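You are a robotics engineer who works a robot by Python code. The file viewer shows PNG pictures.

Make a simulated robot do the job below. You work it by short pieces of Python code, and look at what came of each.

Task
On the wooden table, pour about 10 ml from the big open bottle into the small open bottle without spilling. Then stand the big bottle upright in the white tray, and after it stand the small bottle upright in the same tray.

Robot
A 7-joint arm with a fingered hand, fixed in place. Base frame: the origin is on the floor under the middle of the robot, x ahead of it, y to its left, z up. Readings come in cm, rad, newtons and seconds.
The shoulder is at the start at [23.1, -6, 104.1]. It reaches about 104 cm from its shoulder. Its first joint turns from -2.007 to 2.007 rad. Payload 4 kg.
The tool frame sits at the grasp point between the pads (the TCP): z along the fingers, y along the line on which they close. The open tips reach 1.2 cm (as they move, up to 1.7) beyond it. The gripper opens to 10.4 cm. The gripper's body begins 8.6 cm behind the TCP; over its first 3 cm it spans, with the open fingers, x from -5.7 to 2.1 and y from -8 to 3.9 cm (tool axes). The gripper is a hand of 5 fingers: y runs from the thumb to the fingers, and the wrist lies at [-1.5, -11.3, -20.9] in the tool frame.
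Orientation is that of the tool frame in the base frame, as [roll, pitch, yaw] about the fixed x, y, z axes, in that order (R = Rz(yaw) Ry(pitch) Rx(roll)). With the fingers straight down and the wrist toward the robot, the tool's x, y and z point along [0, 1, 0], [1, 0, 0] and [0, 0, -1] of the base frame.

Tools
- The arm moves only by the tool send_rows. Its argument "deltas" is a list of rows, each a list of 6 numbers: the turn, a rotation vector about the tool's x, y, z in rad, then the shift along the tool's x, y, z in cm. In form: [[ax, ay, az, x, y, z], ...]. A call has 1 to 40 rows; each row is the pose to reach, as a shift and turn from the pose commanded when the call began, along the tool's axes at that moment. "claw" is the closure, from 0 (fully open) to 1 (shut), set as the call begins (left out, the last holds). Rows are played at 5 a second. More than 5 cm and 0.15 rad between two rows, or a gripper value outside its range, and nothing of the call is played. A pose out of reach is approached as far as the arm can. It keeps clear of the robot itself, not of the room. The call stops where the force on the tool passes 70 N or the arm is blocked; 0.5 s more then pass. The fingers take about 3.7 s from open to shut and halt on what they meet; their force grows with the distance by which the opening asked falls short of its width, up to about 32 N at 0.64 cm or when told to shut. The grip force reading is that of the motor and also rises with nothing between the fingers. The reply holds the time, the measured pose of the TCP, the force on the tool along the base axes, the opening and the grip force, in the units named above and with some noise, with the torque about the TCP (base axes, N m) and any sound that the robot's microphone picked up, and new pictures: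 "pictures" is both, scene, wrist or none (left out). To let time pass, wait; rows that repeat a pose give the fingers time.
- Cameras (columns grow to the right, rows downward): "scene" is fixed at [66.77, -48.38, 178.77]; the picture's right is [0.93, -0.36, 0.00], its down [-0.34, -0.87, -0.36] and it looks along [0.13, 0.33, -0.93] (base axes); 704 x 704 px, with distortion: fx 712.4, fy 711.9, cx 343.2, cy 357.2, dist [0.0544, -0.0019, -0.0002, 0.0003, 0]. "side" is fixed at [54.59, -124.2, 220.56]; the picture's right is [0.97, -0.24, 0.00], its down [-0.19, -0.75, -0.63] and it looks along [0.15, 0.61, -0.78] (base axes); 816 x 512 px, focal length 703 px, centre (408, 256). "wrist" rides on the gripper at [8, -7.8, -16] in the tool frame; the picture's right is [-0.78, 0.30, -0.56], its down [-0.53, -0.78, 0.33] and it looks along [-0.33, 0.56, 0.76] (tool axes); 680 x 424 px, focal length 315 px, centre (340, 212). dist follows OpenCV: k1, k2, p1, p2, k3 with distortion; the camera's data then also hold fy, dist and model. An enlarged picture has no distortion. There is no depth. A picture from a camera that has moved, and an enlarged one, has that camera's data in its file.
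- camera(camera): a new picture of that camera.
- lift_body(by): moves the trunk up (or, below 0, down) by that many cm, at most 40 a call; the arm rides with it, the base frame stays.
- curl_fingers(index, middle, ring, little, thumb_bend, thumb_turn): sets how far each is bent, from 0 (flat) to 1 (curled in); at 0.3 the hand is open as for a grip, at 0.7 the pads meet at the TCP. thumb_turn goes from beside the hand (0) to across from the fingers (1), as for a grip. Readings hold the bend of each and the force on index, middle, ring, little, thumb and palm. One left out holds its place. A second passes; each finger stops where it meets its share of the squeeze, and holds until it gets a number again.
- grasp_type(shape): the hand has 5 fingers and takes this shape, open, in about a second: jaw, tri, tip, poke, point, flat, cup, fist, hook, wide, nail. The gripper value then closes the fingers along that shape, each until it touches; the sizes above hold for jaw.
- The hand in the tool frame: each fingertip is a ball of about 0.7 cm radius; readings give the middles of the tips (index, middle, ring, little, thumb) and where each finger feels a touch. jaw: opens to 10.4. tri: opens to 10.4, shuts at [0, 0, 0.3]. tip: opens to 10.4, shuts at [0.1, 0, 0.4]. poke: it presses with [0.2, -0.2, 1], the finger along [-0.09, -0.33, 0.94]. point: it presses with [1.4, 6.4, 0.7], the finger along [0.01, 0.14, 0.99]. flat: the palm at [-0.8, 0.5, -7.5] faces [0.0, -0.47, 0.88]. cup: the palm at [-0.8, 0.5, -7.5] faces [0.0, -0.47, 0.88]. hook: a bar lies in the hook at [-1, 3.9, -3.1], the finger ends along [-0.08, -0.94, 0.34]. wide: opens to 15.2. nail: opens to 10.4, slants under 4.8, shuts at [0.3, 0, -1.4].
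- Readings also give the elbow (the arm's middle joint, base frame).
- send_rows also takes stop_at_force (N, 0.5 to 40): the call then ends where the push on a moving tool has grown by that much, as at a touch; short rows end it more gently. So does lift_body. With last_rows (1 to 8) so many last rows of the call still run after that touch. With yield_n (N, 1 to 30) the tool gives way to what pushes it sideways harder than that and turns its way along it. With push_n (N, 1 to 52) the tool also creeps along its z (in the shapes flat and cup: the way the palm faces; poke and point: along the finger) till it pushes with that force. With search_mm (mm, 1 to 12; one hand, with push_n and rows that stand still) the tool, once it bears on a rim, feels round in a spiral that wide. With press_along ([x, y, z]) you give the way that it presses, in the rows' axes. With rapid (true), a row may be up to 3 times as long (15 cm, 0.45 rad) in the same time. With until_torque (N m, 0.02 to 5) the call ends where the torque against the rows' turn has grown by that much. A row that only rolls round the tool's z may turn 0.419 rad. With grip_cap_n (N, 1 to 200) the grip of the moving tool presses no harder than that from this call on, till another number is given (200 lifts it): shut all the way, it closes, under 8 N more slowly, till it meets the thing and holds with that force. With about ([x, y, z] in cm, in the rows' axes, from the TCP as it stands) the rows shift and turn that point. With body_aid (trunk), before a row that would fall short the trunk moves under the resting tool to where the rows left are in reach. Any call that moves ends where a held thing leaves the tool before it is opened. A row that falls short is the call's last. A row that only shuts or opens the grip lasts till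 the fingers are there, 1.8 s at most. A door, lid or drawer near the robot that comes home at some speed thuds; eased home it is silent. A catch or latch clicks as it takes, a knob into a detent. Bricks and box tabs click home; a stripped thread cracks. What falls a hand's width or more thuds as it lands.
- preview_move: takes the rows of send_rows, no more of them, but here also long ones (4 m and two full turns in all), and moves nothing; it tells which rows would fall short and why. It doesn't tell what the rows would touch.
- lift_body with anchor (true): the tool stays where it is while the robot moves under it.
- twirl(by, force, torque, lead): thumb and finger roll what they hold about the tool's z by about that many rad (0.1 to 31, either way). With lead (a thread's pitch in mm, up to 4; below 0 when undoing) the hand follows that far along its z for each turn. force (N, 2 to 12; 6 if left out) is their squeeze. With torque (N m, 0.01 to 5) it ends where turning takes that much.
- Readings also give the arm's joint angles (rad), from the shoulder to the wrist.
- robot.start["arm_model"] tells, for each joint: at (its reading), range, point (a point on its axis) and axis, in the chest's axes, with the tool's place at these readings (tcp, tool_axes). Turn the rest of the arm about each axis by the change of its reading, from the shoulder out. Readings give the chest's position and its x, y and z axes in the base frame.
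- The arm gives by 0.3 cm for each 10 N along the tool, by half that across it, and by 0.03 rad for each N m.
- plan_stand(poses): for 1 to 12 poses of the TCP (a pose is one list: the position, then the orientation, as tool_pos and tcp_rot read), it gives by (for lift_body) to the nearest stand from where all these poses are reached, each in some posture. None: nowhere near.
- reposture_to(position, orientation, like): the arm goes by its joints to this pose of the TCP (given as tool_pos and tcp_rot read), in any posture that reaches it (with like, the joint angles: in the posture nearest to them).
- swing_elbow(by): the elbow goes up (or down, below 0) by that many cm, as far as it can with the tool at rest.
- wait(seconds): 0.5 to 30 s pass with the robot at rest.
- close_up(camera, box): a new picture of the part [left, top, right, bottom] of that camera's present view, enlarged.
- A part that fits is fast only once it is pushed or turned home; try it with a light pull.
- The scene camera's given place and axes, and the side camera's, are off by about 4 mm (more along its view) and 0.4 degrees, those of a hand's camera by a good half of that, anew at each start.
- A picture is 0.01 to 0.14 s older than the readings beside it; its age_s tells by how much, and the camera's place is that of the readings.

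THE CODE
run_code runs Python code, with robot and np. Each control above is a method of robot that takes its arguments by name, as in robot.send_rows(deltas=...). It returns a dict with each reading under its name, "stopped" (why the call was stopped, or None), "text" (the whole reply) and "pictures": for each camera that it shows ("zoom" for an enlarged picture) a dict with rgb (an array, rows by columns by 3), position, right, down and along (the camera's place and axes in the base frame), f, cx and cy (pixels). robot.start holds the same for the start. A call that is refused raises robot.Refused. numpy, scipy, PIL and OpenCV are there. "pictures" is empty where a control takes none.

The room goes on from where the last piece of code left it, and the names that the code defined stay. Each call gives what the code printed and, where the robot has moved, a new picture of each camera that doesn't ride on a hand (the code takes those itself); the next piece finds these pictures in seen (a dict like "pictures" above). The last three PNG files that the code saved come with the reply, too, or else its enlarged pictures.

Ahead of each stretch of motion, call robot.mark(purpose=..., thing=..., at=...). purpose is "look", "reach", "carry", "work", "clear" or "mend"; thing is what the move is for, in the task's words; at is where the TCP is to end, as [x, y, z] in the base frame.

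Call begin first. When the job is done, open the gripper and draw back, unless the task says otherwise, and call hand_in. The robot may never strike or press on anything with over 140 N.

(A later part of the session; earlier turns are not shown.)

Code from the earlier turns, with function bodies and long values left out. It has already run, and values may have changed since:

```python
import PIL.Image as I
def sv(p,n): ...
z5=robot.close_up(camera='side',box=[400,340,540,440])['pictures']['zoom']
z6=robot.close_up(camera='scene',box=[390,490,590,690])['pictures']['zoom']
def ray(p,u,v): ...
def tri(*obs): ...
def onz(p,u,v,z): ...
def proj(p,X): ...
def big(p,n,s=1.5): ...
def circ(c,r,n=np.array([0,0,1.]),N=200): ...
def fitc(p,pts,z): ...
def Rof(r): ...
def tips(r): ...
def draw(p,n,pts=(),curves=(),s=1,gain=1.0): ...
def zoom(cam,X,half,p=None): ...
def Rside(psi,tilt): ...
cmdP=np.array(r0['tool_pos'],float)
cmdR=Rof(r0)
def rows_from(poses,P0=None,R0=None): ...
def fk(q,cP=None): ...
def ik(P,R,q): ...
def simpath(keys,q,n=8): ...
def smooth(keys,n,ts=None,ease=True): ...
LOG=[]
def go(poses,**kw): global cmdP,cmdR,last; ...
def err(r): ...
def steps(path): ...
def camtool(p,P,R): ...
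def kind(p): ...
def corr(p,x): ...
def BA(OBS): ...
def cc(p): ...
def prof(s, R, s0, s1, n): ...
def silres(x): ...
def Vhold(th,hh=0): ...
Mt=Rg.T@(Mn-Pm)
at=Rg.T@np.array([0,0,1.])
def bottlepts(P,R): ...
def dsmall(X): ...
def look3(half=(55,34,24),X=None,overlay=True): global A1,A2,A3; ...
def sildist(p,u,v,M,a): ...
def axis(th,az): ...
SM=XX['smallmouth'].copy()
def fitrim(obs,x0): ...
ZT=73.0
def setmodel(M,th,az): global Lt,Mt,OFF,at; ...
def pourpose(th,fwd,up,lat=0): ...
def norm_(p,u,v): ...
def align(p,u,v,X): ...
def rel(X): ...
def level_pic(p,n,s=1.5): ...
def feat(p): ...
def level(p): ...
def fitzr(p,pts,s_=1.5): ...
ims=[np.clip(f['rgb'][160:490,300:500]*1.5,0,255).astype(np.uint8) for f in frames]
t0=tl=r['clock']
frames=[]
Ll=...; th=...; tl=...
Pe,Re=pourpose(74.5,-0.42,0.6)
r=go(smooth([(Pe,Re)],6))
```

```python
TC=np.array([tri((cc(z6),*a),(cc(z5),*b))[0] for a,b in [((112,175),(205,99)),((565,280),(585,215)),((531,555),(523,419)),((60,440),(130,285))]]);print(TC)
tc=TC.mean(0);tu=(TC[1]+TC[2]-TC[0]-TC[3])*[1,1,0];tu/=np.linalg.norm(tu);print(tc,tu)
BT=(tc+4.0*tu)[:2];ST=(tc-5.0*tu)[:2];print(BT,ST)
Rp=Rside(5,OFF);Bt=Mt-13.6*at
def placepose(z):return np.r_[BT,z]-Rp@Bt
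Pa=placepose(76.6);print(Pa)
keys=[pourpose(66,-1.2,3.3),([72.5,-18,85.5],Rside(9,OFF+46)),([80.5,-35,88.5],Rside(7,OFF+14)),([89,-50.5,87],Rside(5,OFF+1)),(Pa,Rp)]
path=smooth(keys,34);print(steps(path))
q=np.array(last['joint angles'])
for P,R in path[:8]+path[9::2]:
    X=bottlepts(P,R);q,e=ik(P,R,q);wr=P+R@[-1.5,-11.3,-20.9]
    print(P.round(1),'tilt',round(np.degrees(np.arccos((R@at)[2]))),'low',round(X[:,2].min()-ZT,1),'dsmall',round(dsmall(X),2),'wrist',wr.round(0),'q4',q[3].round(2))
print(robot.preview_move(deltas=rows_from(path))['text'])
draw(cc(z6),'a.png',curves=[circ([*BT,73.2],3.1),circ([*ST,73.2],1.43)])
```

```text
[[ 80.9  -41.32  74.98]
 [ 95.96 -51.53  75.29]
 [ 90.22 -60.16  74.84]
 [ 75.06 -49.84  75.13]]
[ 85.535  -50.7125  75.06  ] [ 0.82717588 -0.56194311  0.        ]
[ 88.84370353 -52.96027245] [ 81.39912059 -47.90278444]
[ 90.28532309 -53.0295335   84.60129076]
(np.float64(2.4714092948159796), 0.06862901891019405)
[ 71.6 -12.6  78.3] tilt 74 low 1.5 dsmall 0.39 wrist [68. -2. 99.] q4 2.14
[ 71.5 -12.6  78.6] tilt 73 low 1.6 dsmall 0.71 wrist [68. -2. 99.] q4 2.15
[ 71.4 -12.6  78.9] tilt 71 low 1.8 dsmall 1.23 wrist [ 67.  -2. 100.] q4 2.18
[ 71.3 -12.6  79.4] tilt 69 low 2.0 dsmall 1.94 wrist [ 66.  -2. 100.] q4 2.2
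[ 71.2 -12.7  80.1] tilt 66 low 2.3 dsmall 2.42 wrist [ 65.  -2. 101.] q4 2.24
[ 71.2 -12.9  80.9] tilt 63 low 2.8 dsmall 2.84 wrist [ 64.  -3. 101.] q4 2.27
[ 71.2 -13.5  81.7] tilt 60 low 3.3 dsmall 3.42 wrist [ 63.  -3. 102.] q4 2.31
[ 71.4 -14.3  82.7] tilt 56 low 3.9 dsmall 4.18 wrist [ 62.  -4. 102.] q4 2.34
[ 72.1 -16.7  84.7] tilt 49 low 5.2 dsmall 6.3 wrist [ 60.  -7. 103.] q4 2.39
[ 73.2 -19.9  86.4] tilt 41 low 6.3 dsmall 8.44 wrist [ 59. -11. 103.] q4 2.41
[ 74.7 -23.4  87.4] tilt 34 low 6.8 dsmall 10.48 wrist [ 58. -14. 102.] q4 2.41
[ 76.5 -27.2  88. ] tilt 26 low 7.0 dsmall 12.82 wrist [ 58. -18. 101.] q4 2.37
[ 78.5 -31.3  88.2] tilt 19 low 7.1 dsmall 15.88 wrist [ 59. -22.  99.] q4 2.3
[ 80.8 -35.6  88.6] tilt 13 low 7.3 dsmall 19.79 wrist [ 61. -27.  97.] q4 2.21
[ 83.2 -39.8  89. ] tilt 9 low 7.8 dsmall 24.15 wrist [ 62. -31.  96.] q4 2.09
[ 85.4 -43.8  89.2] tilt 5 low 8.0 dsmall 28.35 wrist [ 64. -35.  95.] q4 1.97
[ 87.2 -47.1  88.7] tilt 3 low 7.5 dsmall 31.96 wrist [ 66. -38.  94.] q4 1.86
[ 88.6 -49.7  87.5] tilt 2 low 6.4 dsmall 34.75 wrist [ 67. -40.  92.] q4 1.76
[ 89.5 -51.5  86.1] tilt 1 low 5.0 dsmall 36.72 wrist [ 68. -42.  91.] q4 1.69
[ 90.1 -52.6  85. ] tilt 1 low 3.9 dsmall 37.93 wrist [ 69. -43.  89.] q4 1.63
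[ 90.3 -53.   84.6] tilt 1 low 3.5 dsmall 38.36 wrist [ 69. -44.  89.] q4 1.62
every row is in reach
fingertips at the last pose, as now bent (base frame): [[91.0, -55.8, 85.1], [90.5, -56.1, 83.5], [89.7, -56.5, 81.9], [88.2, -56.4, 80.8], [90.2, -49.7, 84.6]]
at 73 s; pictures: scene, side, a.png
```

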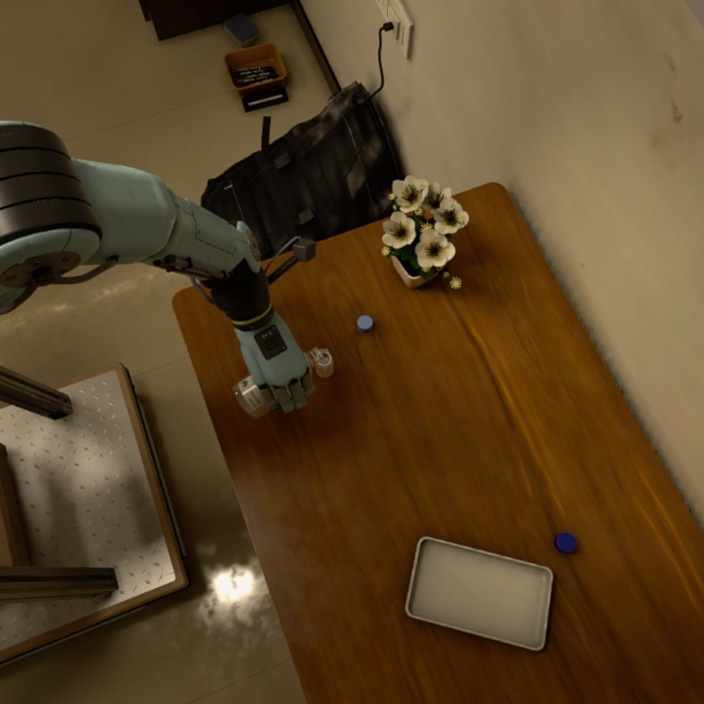

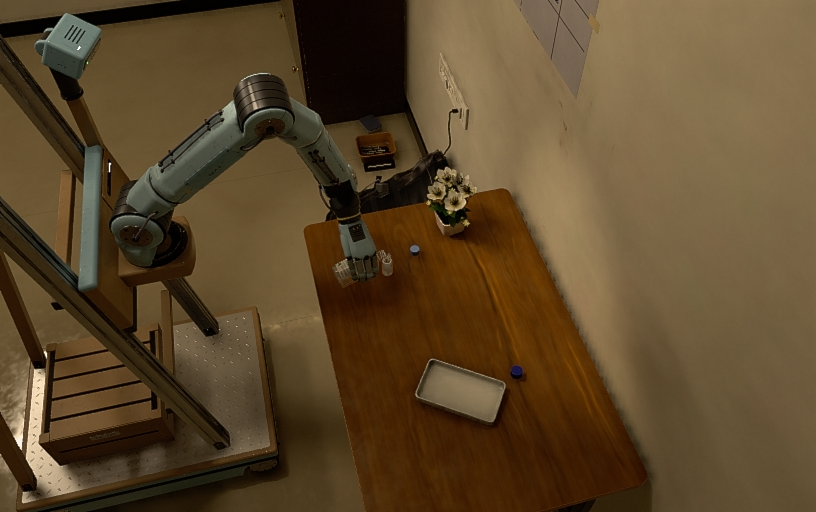

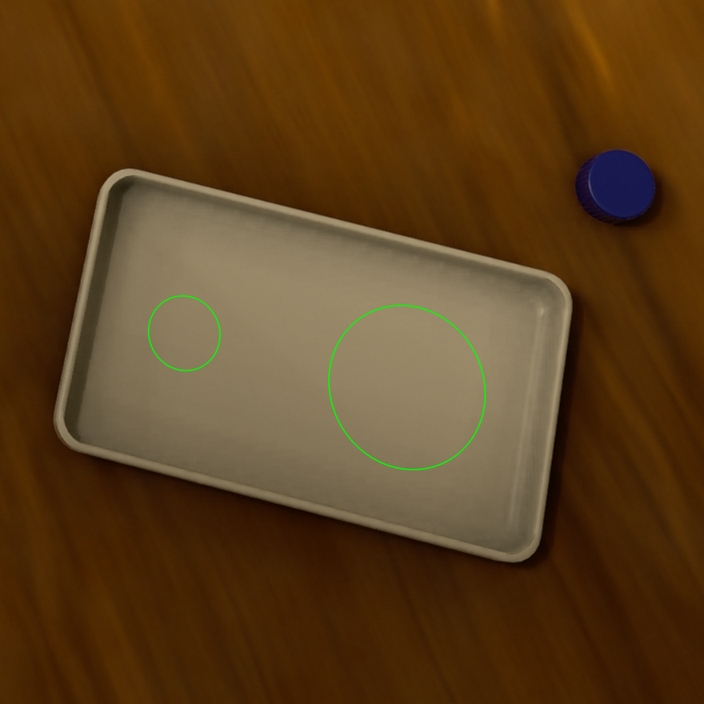

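```python
BT=(tc+4.4*tu)[:2];ST=(tc-5.3*tu)[:2];Pa=placepose(76.0)
keys[-1]=(Pa,Rp);path=smooth(keys,34)
robot.mark(purpose='carry',thing='big bottle',at=placepose(73.2).round(1).tolist())
r=go(path,pictures='wrist');print(r['text']);err(r)
Mc=cmdP+cmdR@Mt;a_=cmdR@at
cv=[circ(Mc-s_*a_,r_,a_) for s_,r_ in[(0,1.07),(1.85,1.33),(13.2,3.1)]]
P1=zoom('scene',Mc-7*a_,70);P2=zoom('side',Mc-8*a_,45);P3=zoom('wrist',Mc-3*a_,60)
draw(cc(P1),'a.png',curves=cv,gain=1.3);draw(cc(P2),'b.png',curves=cv,s=1.5,gain=1.3);draw(P3,'c.png',s=1.5)
```

```text
clock: 80.0
tool_pos: [90.59, -53.24, 84.0]
tcp_rot: [3.134, -1.293, 0.093]
force: [0.1, 1.1, -2.0]
ft_torque: [-0.03, -0.03, 0.01]
grip_width: 4.69
grasp_force: 15.5
shape: jaw
bend: [0.53, 0.51, 0.5, 0.52, 0.52, 1.0]
finger forces: [7.7, 4.0, 1.7, 0.8, 14.2, 0.0]
fingertips: [[0.63, 2.91, 0.4], [-1.03, 3.05, 0.41], [-2.85, 3.41, 0.01], [-4.28, 3.2, -1.22], [0.09, -3.27, 0.25]]
touch: [[0.51, 2.47, 0.24], [-1.18, 2.59, 0.23], [-2.8, 2.9, -0.18], [-4.25, 2.66, -1.08], [-0.08, -3.02, -0.16]]
joint angles: [0.969, 1.136, 0.41, 1.607, -0.143, -0.864, 1.087]
elbow: [47.11, -38.1, 118.97]
joints allow a turn about the tool's z of: [3.316, -6.109]
trunk travel left (down, up): [-57.6, 33.4]
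chest position: [23.12, -0.02, 104.1]
chest axes: [[1.0, 0.0, -0.0011], [0.0, 1.0, 0.0012], [0.0011, -0.0012, 1.0]]
pos err [-0.03  0.01 -0.  ] rot err deg [-0.13  0.1  -0.09]
at 80 s; pictures: scene, side, a.png, b.png, c.png
```

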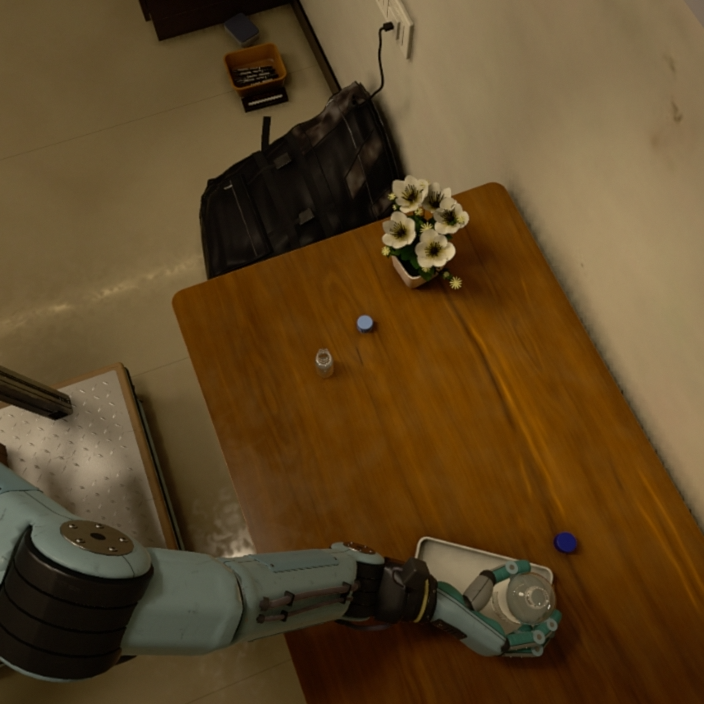

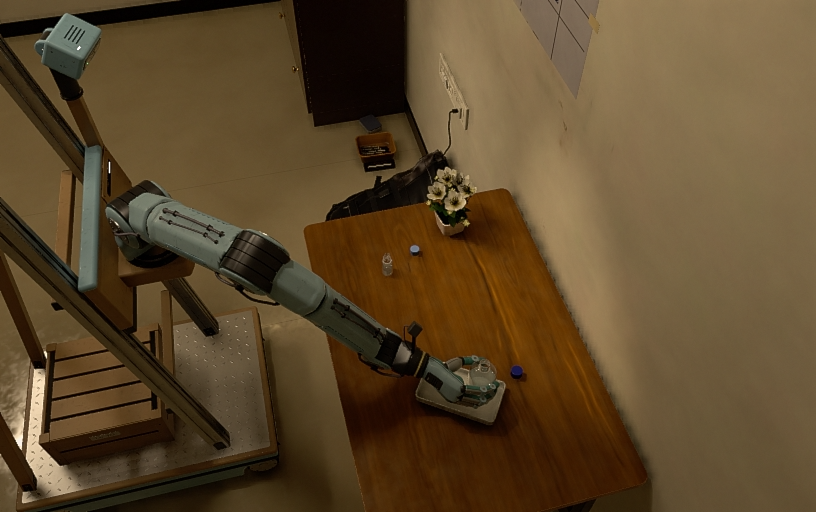

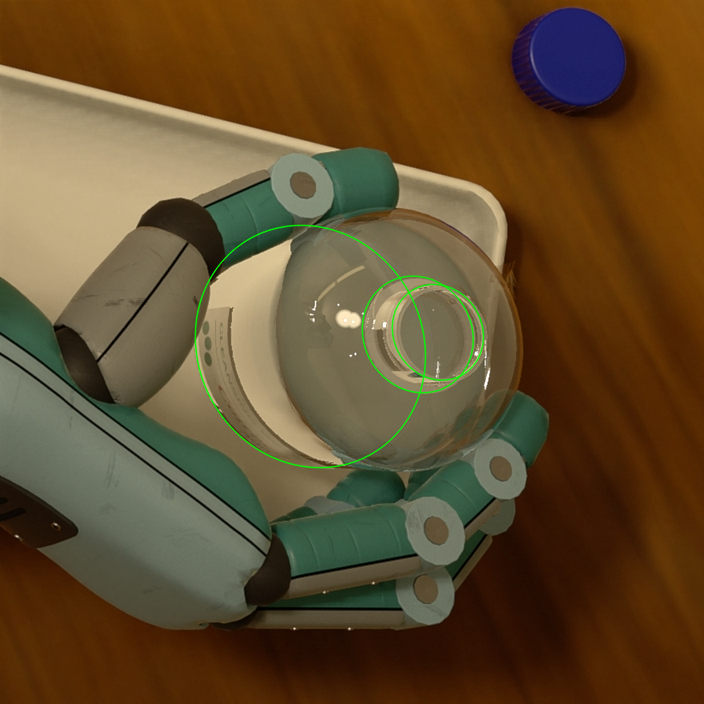

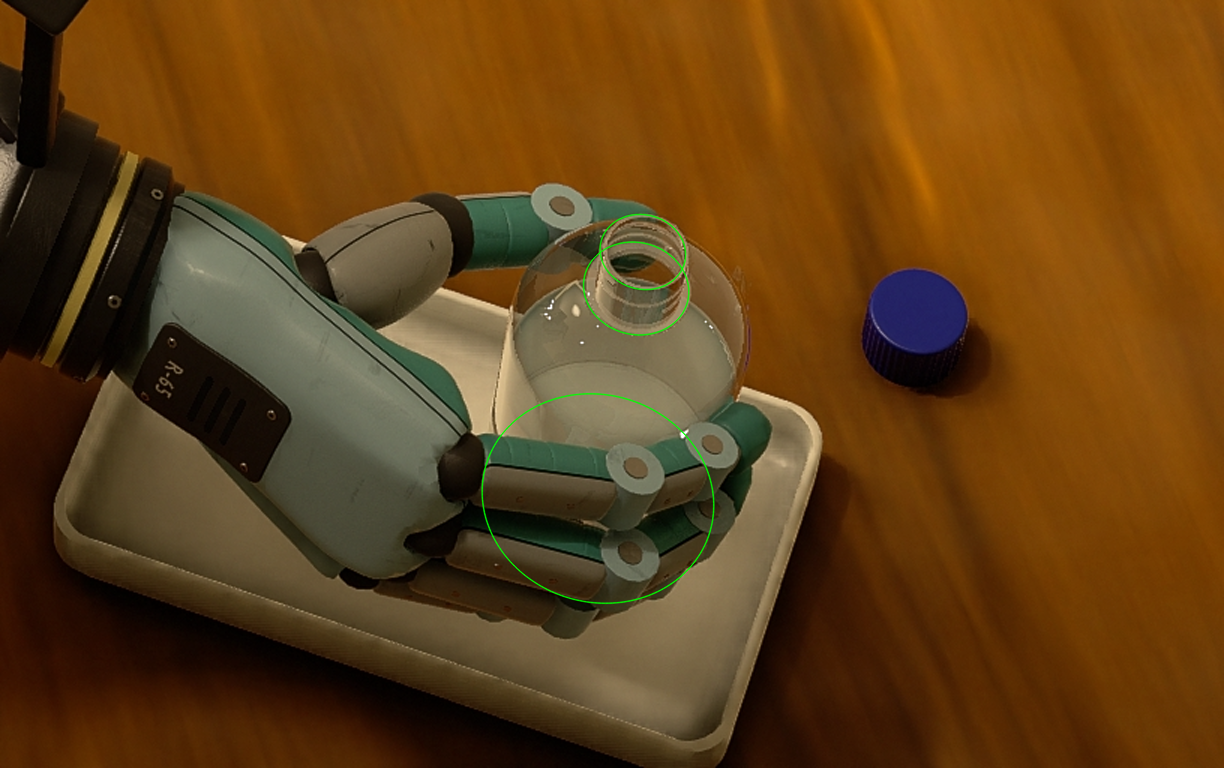

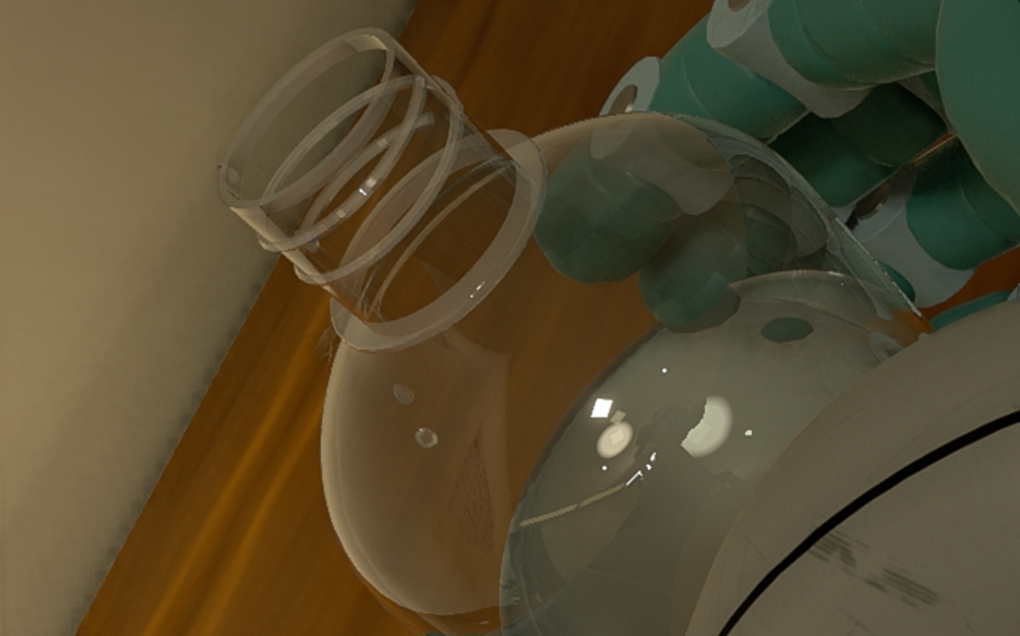

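```python
zs=[75.6,75.1,74.6,74.2,73.9,73.7,73.55,73.4,73.25,73.1,72.95,72.8,72.65]
r=go([(placepose(z),Rp) for z in zs],stop_at_force=2.5);print(r['text'])
print('base z',(cmdP+cmdR@Bt).round(2))
```

```text
STOPPED stopped in row 12: the force on the tool changed by as much as was asked; the commanded pose now lies on the row's line, as far along as the tool got
clock: 83.0
tool_pos: [90.6, -53.34, 81.11]
tcp_rot: [3.134, -1.293, 0.091]
force: [0.8, 0.3, -0.7]
ft_torque: [0.02, -0.01, 0.01]
grip_width: 4.69
grasp_force: 15.2
shape: jaw
bend: [0.53, 0.52, 0.5, 0.53, 0.52, 1.0]
finger forces: [7.7, 4.0, 1.5, 0.6, 14.1, 0.0]
fingertips: [[0.63, 2.91, 0.4], [-1.03, 3.05, 0.41], [-2.72, 3.39, -0.01], [-4.28, 3.2, -1.22], [0.09, -3.27, 0.25]]
touch: [[0.63, 2.5, 0.18], [-1.2, 2.58, 0.13], [-2.79, 2.82, -0.16], [-4.16, 2.68, -1.08], [0.17, -2.87, -0.08]]
joint angles: [0.962, 1.194, 0.401, 1.574, -0.161, -0.888, 1.087]
elbow: [47.43, -38.63, 116.29]
joints allow a turn about the tool's z of: [3.316, -6.109]
trunk travel left (down, up): [-57.6, 33.4]
chest position: [23.08, -0.16, 104.06]
chest axes: [[1.0, 0.0, -0.001], [0.0, 1.0, 0.0011], [0.001, -0.0011, 1.0]]
stopped in row 12: the force on the tool changed by as much as was asked; the commanded pose now lies on the row's line, as far along as the tool got
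base z [ 89.14 -53.28  73.11]
at 83 s; pictures: scene, side
```

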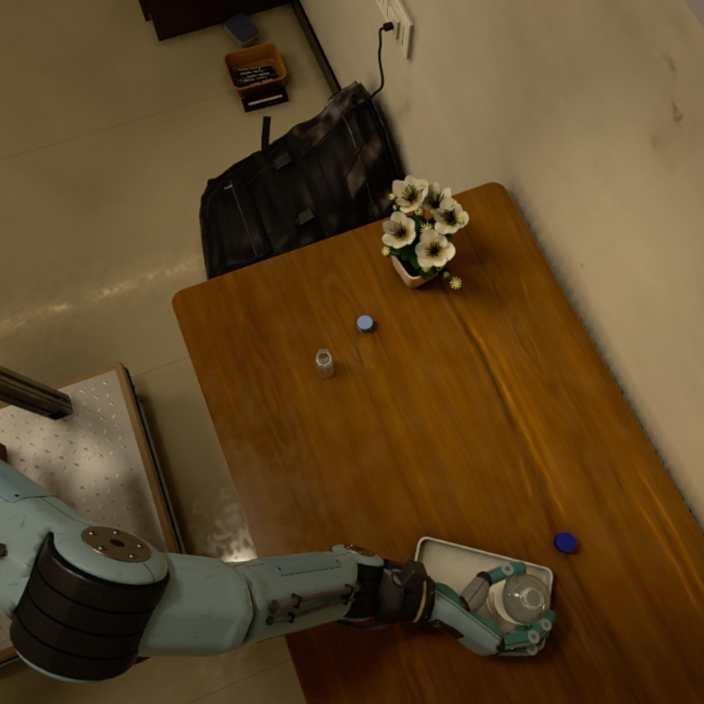

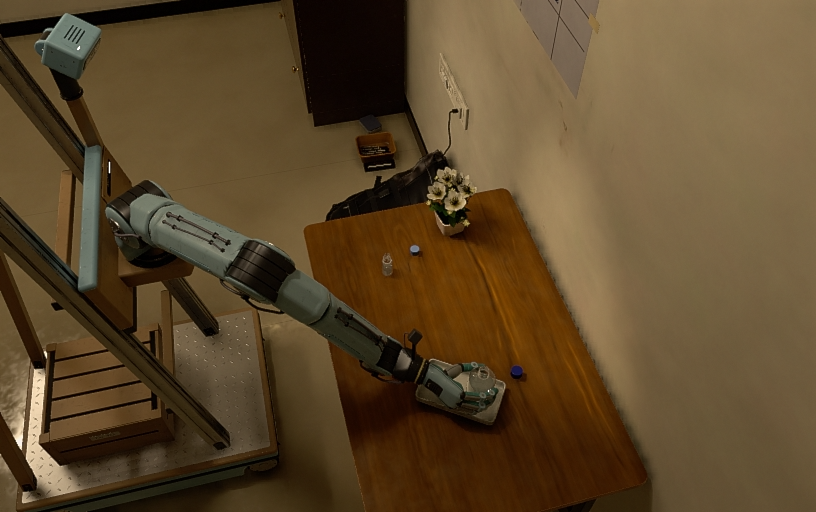

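```python
cmdP=np.r_[placepose(73.1)[:2],cmdP[2]];cmdR=Rp
Pb=cmdP-8*Rp[:,2]+[0,0,1.5]
robot.mark(purpose='clear',thing='big bottle',at=Pb.round(1).tolist())
r=go([(cmdP.copy(),Rp)],claw=0);print(r['grip_width'],r['finger forces'],r['force'])
if r['grip_width']<9.8:
    r=go([(cmdP.copy(),Rp)]*3);print(r['grip_width'],r['finger forces'],r['force'])
Rs=Rside(5,90);Ps=np.r_[SM[:2],76.3]+0.2*Rs[:,0]
keys=[(cmdP-4*Rp[:,2]+[0,0,0.5],Rp),(Pb,Rside(5,OFF+3)),([78.5,-42,89.5],Rside(5,42)),([77.5,-21,89],Rside(5,78)),(Ps+[0,0,7],Rs)]
path=smooth(keys,24);print(steps(path))
q=np.array(last['joint angles'])
HP=np.array([[0.6,5.9,0.3],[-1.1,5.9,0.4],[-2.8,6,0],[-4.3,5.7,-1.9],[0,-6,0.2],[0,-4.3,-4.8],[0.6,4.5,-3.7]])
for P,R in path:
    q,e=ik(P,R,q);T=P+HP@R.T
    print(P.round(1),'dbig',round(np.linalg.norm(T[:,:2]-BT,axis=1).min()-3.1-0.9,1),'q4',q[3].round(2),end=' | ')
pv=robot.preview_move(deltas=rows_from(path))['text'];print(pv)
```

```text
10.38 [0.0, 0.0, 0.0, 0.0, 0.0, 0.0] [0.4, 0.2, 0.3]
(np.float64(3.804820898317298), 0.109257980280423)
[ 90.3 -53.3  81.2] dbig 1.2 q4 1.57 | [ 89.5 -53.3  81.5] dbig 1.6 q4 1.6 | [ 88.2 -53.4  82.1] dbig 1.9 q4 1.64 | [ 86.5 -53.6  82.8] dbig 2.3 q4 1.69 | [ 84.4 -53.9  83.9] dbig 3.3 q4 1.75 | [ 82.4 -53.8  85.1] dbig 4.7 q4 1.81 | [ 80.7 -52.7  86.3] dbig 5.1 q4 1.89 | [ 79.6 -50.4  87.4] dbig 5.0 q4 1.97 | [ 78.9 -47.3  88.4] dbig 5.1 q4 2.04 | [ 78.6 -43.7  89.2] dbig 6.1 q4 2.1 | [ 78.4 -39.9  89.9] dbig 8.2 q4 2.14 | [ 78.2 -36.4  90.4] dbig 10.7 q4 2.16 | [ 78.  -33.   90.8] dbig 13.5 q4 2.16 | [ 77.8 -29.9  90.9] dbig 16.2 q4 2.14 | [ 77.7 -26.9  90.7] dbig 18.9 q4 2.12 | [ 77.6 -24.2  90.1] dbig 21.4 q4 2.1 | [ 77.5 -21.6  89.3] dbig 23.8 q4 2.07 | [ 77.5 -19.2  88.1] dbig 26.1 q4 2.04 | [ 77.5 -17.1  86.9] dbig 28.1 q4 2.01 |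 [ 77.5 -15.3  85.8] dbig 29.8 q4 1.99 | [ 77.5 -13.7  84.7] dbig 31.3 q4 1.96 | [ 77.5 -12.6  84. ] dbig 32.3 q4 1.95 | [ 77.5 -11.9  83.5] dbig 33.0 q4 1.93 | [ 77.5 -11.7  83.3] dbig 33.2 q4 1.93 | every row is in reach
fingertips at the last pose, as now bent (base frame): [[78.5, -17.3, 83.1], [76.7, -17.6, 83.0], [75.1, -17.8, 83.3], [73.7, -17.4, 85.1], [76.9, -5.6, 83.2]]
at 85 s; pictures: scene, side
```

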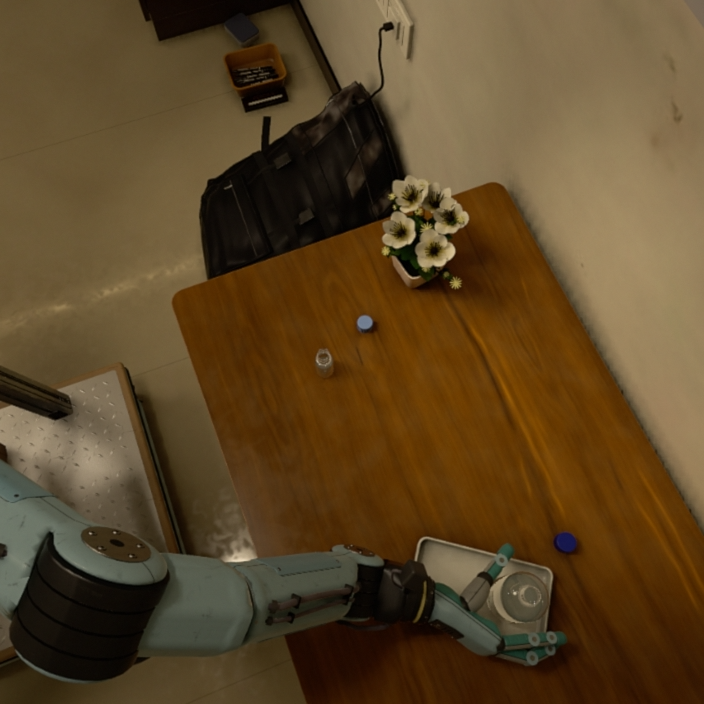

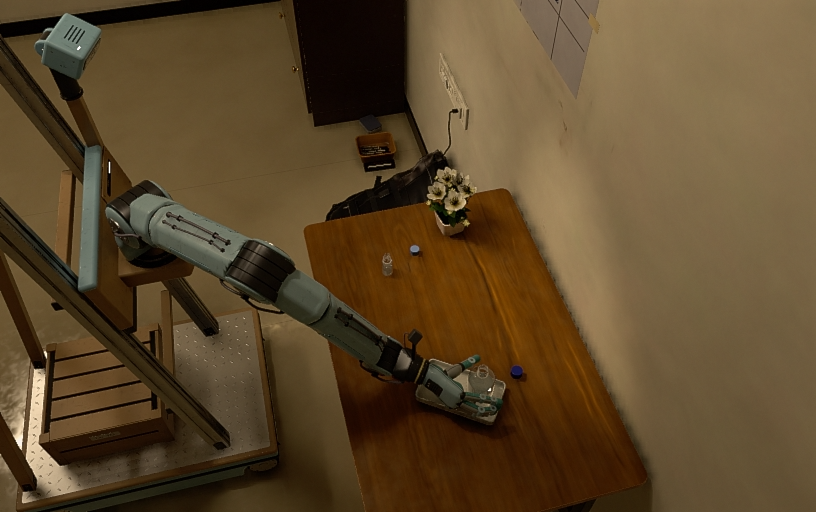

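```python
robot.mark(purpose='reach',thing='small bottle',at=Ps.round(1).tolist())
r=go(path,pictures='wrist');print(r['text']);err(r)
w5=r['pictures']['wrist'];cv=[circ(SM,0.92),circ(np.r_[SM[:2],73.12],1.42)]
draw(w5,'a.png',list(tips(r)),cv,s=1.5,gain=1.3)
Q=zoom('side',SM+[0,0,0],36);draw(cc(Q),'b.png',list(tips(r)),cv,s=1.5,gain=1.4)
Q2=zoom('side',[*BT,78],50);draw(cc(Q2),'c.png',curves=[circ([*BT,86.75],1.07),circ([*BT,73.5],3.1)],s=1.5,gain=1.2)
```

```text
clock: 90.4
tool_pos: [77.27, -11.61, 83.51]
tcp_rot: [3.139, -0.001, 0.086]
force: [-0.4, -0.7, -0.9]
ft_torque: [-0.02, -0.01, 0.02]
grip_width: 10.37
grasp_force: 0.0
shape: jaw
bend: [0.3, 0.3, 0.3, 0.34, 0.3, 0.97]
finger forces: [0.0, 0.1, 0.1, 0.1, 0.0, 0.0]
fingertips: [[0.62, 5.76, 0.26], [-1.07, 5.96, 0.38], [-2.76, 6.07, 0.07], [-4.23, 5.36, -1.72], [0.12, -5.97, 0.23]]
joint angles: [-0.049, 0.67, 0.077, 1.941, 2.129, -0.857, -0.73]
elbow: [52.49, -4.19, 134.49]
joints allow a turn about the tool's z of: [4.538, -5.411]
trunk travel left (down, up): [-57.6, 33.4]
chest position: [23.14, -0.01, 104.07]
chest axes: [[1.0, 0.0, -0.0011], [0.0, 1.0, 0.0001], [0.0011, -0.0001, 1.0]]
pos err [-0.18  0.05  0.21] rot err deg [-0.14 -0.07 -0.07]
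at 90 s; pictures: scene, side, a.png, b.png, c.png
```

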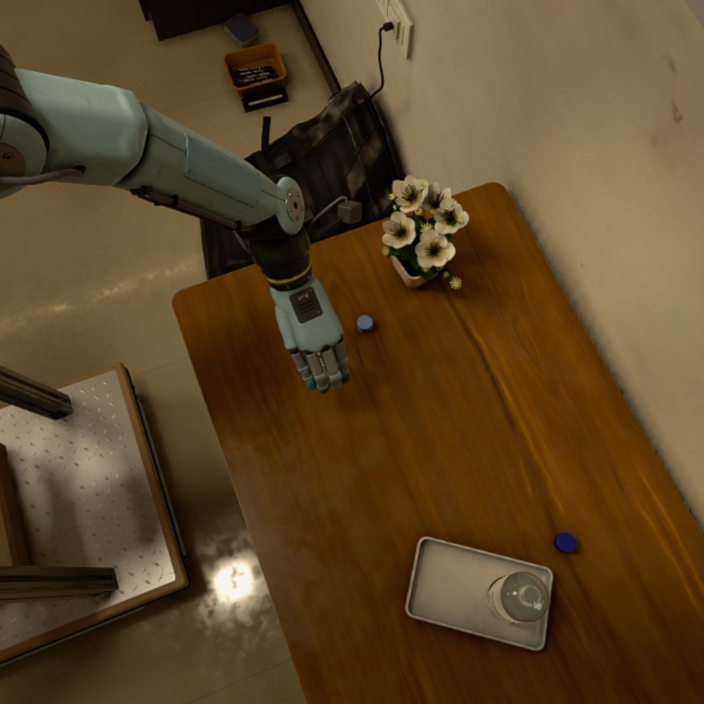

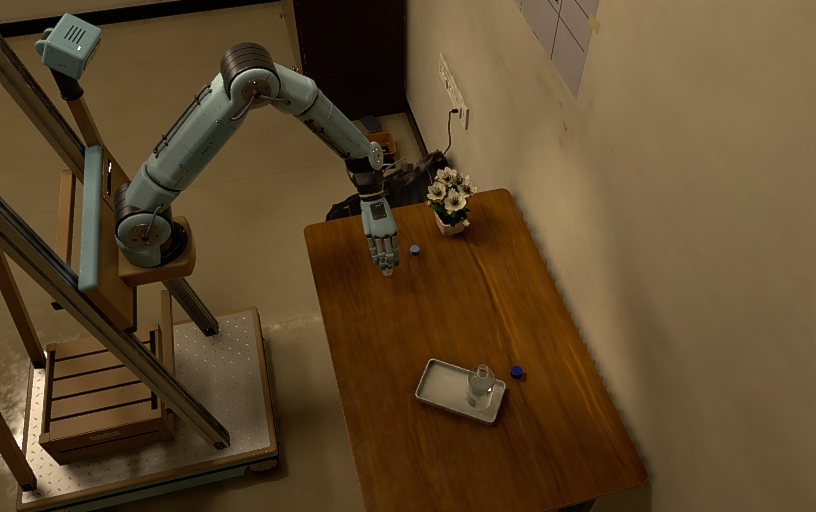

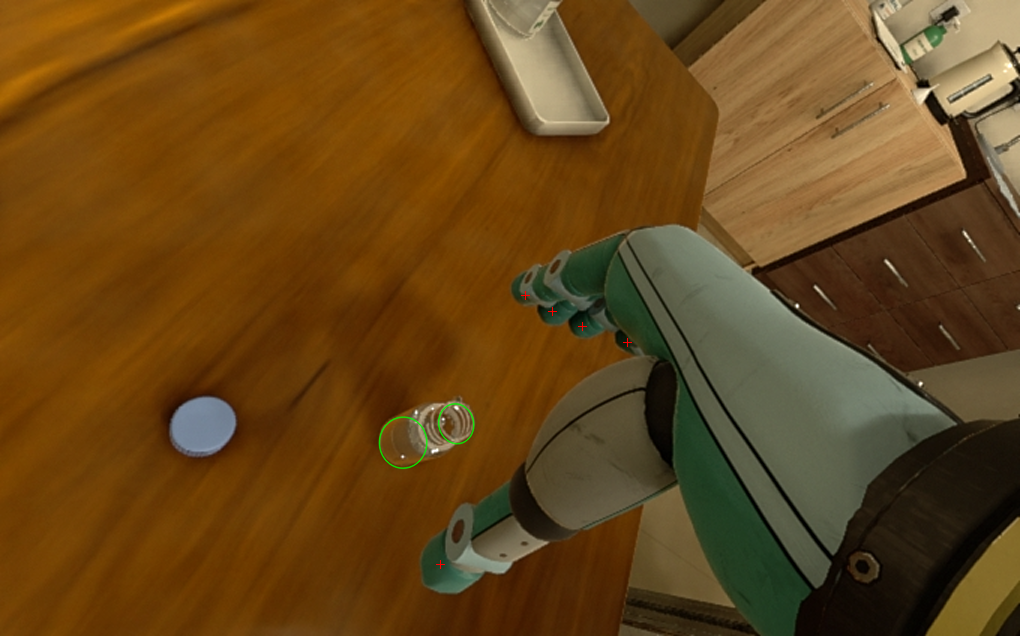

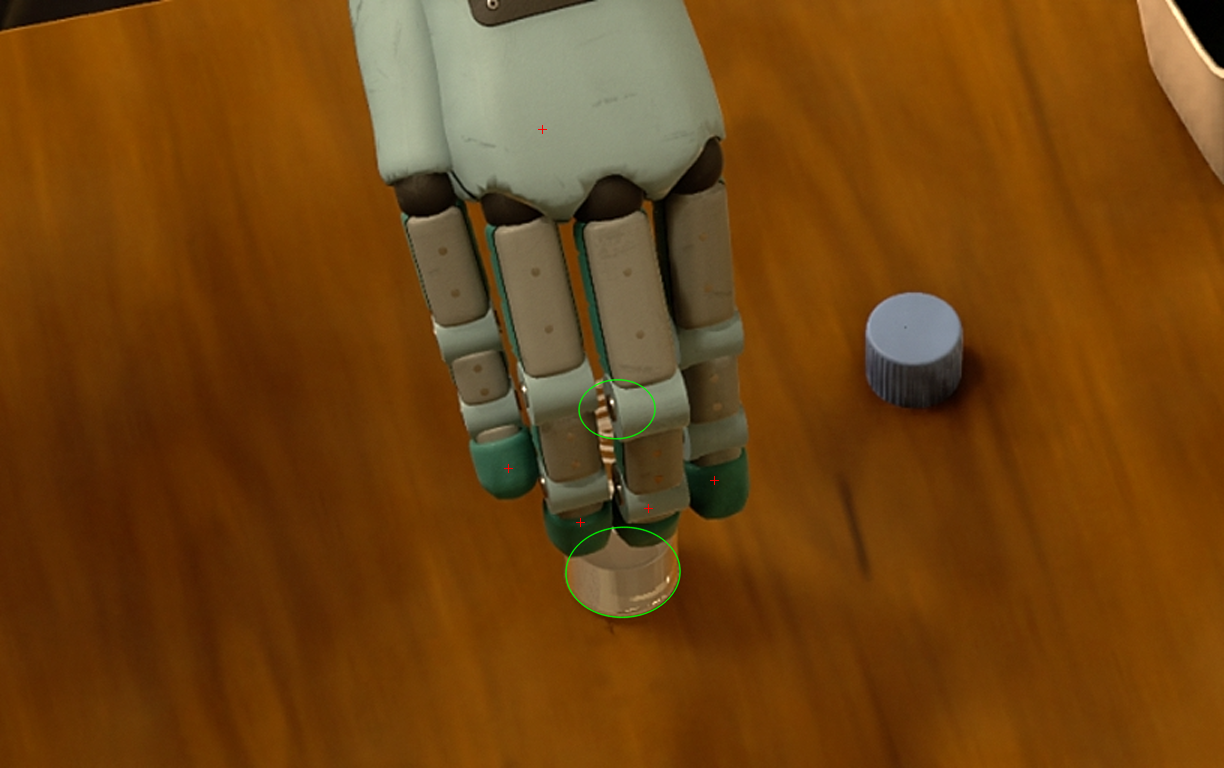

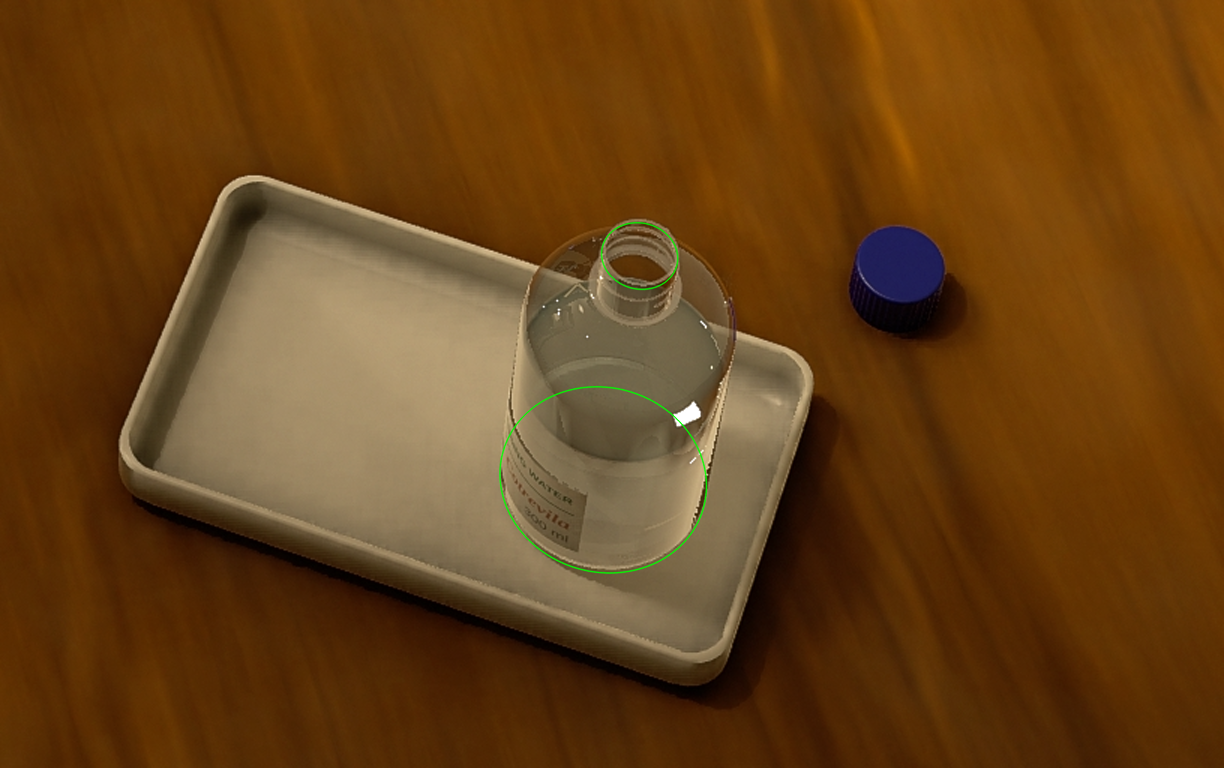

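```python
Ps2=Ps+[0.12,-0.03,-0.2]
r=go(smooth([(Ps2,Rs)],8),claw=0.45);err(r);print(r['grip_width'],r['finger forces'],r['force'],r['fingertips'])
if max(r['finger forces'])<0.5:
    r=go([(Ps2,Rs)],claw=1,grip_cap_n=5,pictures='wrist');print(r['text'])
W6=zoom('wrist',SM-[0,0,3],90);draw(W6,'a.png',list(tips(r)),cv,s=1.5,gain=1.4)
```

```text
pos err [0.09 0.06 0.2 ] rot err deg [-0.1   0.05 -0.07]
5.65 [0.0, 0.0, 0.0, 0.0, 0.1, 0.1] [0.4, 0.0, -0.1] [[0.6, 3.62, 0.35], [-1.07, 3.59, 0.34], [-2.83, 3.65, 0.09], [-4.12, 3.81, -1.19], [-0.07, -3.64, 0.22]]
clock: 94.5
tool_pos: [77.67, -11.63, 76.32]
tcp_rot: [3.14, 0.001, 0.086]
force: [-1.0, 0.1, 0.1]
mean force: [-0.05, 0.01, 0.25]
ft_torque: [-0.02, -0.01, 0.01]
grip_width: 1.55
grasp_force: 4.7
shape: jaw
bend: [0.64, 0.63, 0.7, 0.69, 0.61, 1.0]
finger forces: [3.9, 2.8, 0.2, 0.0, 5.5, 0.0]
fingertips: [[0.55, 1.4, 0.48], [-1.11, 1.59, 0.44], [-2.79, 0.78, -0.03], [-4.33, 0.89, -1.25], [0.02, -2.08, 0.36]]
touch: [[0.32, 0.96, 0.53], [-0.9, 1.11, 0.37], -, -, [-0.11, -1.46, 0.26]]
joint angles: [-0.086, 0.817, 0.026, 1.916, 2.053, -0.77, -0.606]
elbow: [56.6, -2.85, 130.17]
joints allow a turn about the tool's z of: [4.538, -5.411]
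trunk travel left (down, up): [-57.6, 33.4]
chest position: [23.14, -0.01, 104.07]
chest axes: [[1.0, 0.0, -0.0011], [0.0, 1.0, 0.0001], [0.0011, -0.0001, 1.0]]
at 95 s; pictures: scene, side, a.png
```

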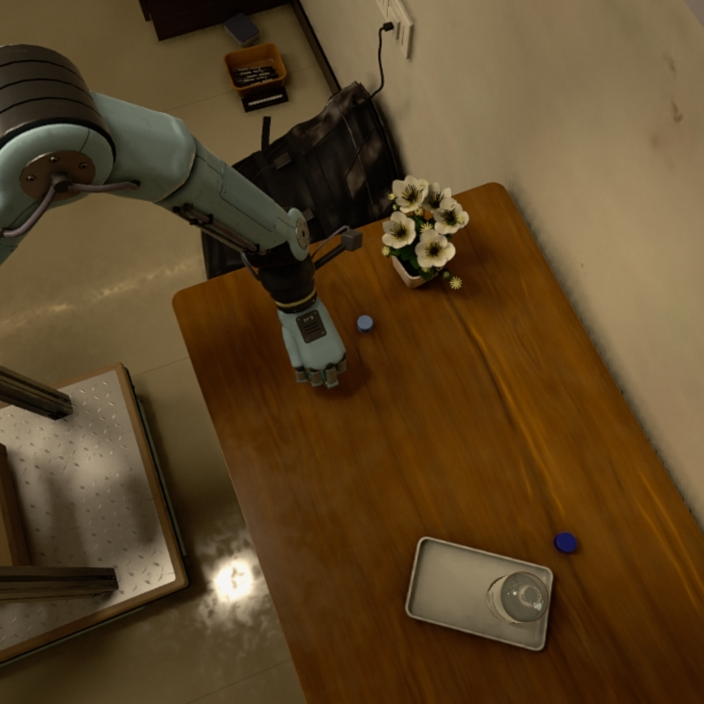

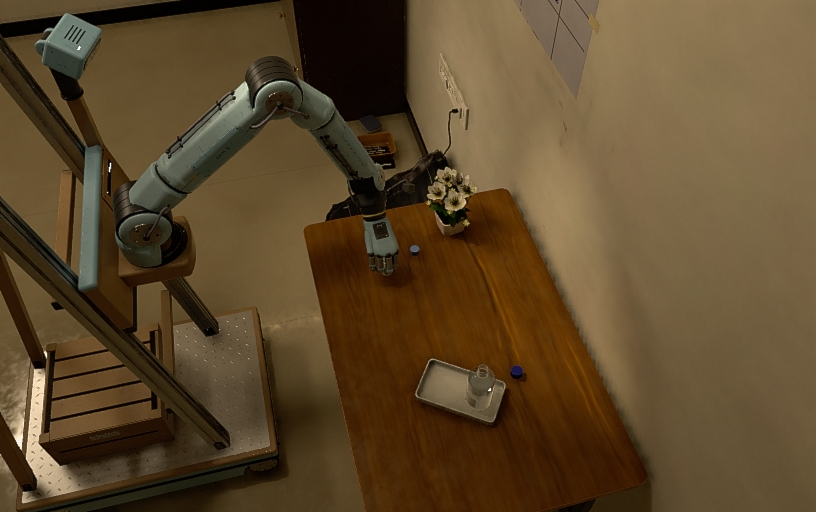

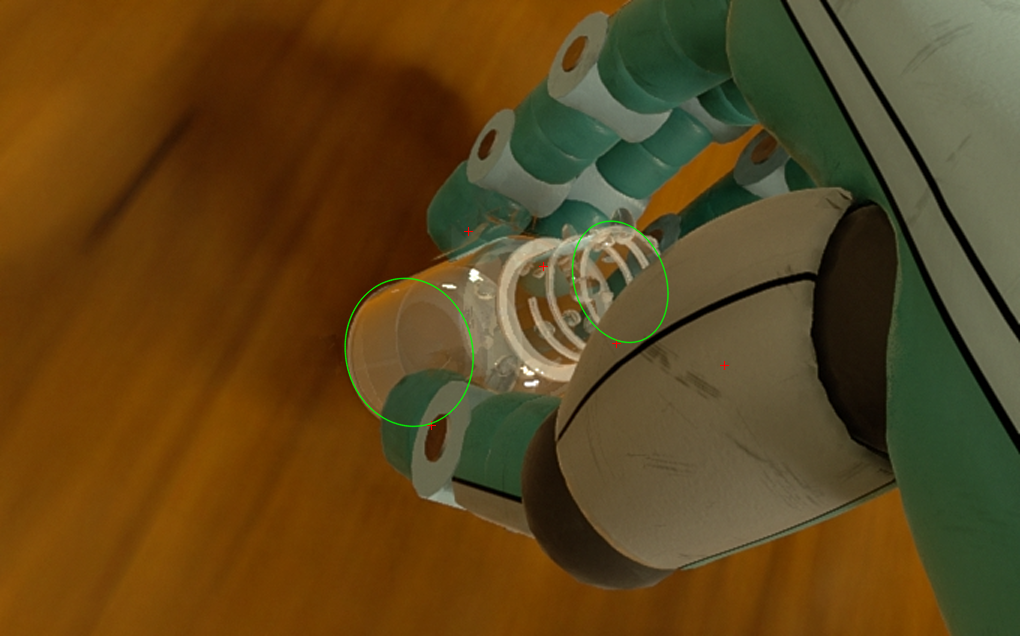

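```python
St=Rs.T@(np.r_[SM[:2],72.92]-cmdP);print(St)
Rq=Rside(-20,90)
def splace(z):return np.r_[ST,z]-Rq@St
keys=[(cmdP+[0,-0.3,3],Rs),([78.3,-19,83.3],Rside(0,90)),([80.7,-41,84],Rside(-16,90)),(splace(78)+[0,0.4,0],Rq),(splace(75),Rq)]
path=smooth(keys,24);print(steps(path));print(np.array([p for p,_ in path]).round(1).tolist())
pv=robot.preview_move(deltas=rows_from(path))['text'];print(pv)
if pv.startswith('every'):
    robot.mark(purpose='carry',thing='small bottle',at=splace(73.2).round(1).tolist())
    r=go(path,pictures='wrist');print(r['text']);err(r)
    b=cmdP+cmdR@St;cv=[circ(b+[0,0,6.63],0.92),circ(b+[0,0,0.2],1.42)]
    W7=zoom('wrist',b+[0,0,3.6],90);draw(W7,'a.png',[],cv,s=1.5,gain=1.1)
    draw(r['pictures']['wrist'],'b.png',s=1.5)
    Q2=zoom('side',[*tc[:2],78],50);draw(cc(Q2),'c.png',curves=cv,s=1.5,gain=1.2)
```

```text
[-0.31692869 -0.04034453  3.18      ]
(np.float64(2.66130654530677), 0.03366445201449607)
[[77.6, -11.7, 76.3], [77.6, -11.7, 77.0], [77.6, -11.8, 78.1], [77.6, -12.1, 79.3], [77.7, -12.9, 80.6], [77.8, -14.5, 81.7], [78.0, -16.6, 82.6], [78.3, -19.1, 83.3], [78.6, -21.7, 83.9], [78.9, -24.3, 84.4], [79.1, -26.8, 84.7], [79.4, -29.3, 84.8], [79.7, -31.9, 84.8], [80.0, -34.4, 84.7], [80.2, -37.0, 84.5], [80.5, -39.6, 84.2], [80.8, -42.2, 83.8], [81.1, -44.6, 83.3], [81.3, -46.4, 82.5], [81.4, -47.4, 81.4], [81.5, -47.8, 80.2], [81.4, -47.9, 79.1], [81.4, -47.9, 78.4], [81.4, -47.9, 78.2]]
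every row is in reach
fingertips at the last pose, as now bent (base frame): [[81.4, -49.4, 77.8], [79.8, -49.0, 77.9], [78.5, -47.6, 78.3], [77.0, -47.3, 79.5], [82.1, -45.9, 78.0]]
clock: 99.7
tool_pos: [81.35, -47.79, 78.29]
tcp_rot: [3.138, -0.001, -0.347]
force: [0.3, 0.2, -0.9]
ft_torque: [0.02, -0.01, -0.02]
grip_width: 1.58
grasp_force: 4.6
shape: jaw
bend: [0.64, 0.63, 0.7, 0.69, 0.6, 1.0]
finger forces: [3.7, 2.5, 0.0, 0.1, 5.6, 0.0]
fingertips: [[0.56, 1.28, 0.55], [-1.08, 1.59, 0.55], [-2.79, 0.78, -0.03], [-4.33, 0.89, -1.25], [0.08, -2.12, 0.32]]
touch: [[0.32, 0.94, 0.48], [-0.88, 1.13, 0.4], -, -, [-0.12, -1.54, 0.25]]
joint angles: [0.461, 1.023, -0.01, 1.325, 2.292, -0.911, -1.108]
elbow: [57.58, -23.33, 122.72]
joints allow a turn about the tool's z of: [1.047, -3.491]
trunk travel left (down, up): [-57.6, 33.4]
chest position: [23.15, -0.01, 104.21]
chest axes: [[1.0, -0.0001, -0.0012], [0.0001, 1.0, 0.0008], [0.0012, -0.0008, 1.0]]
pos err [-0.08  0.09  0.11] rot err deg [-0.21  0.02  0.12]
at 100 s; pictures: scene, side, a.png, b.png, c.png
```

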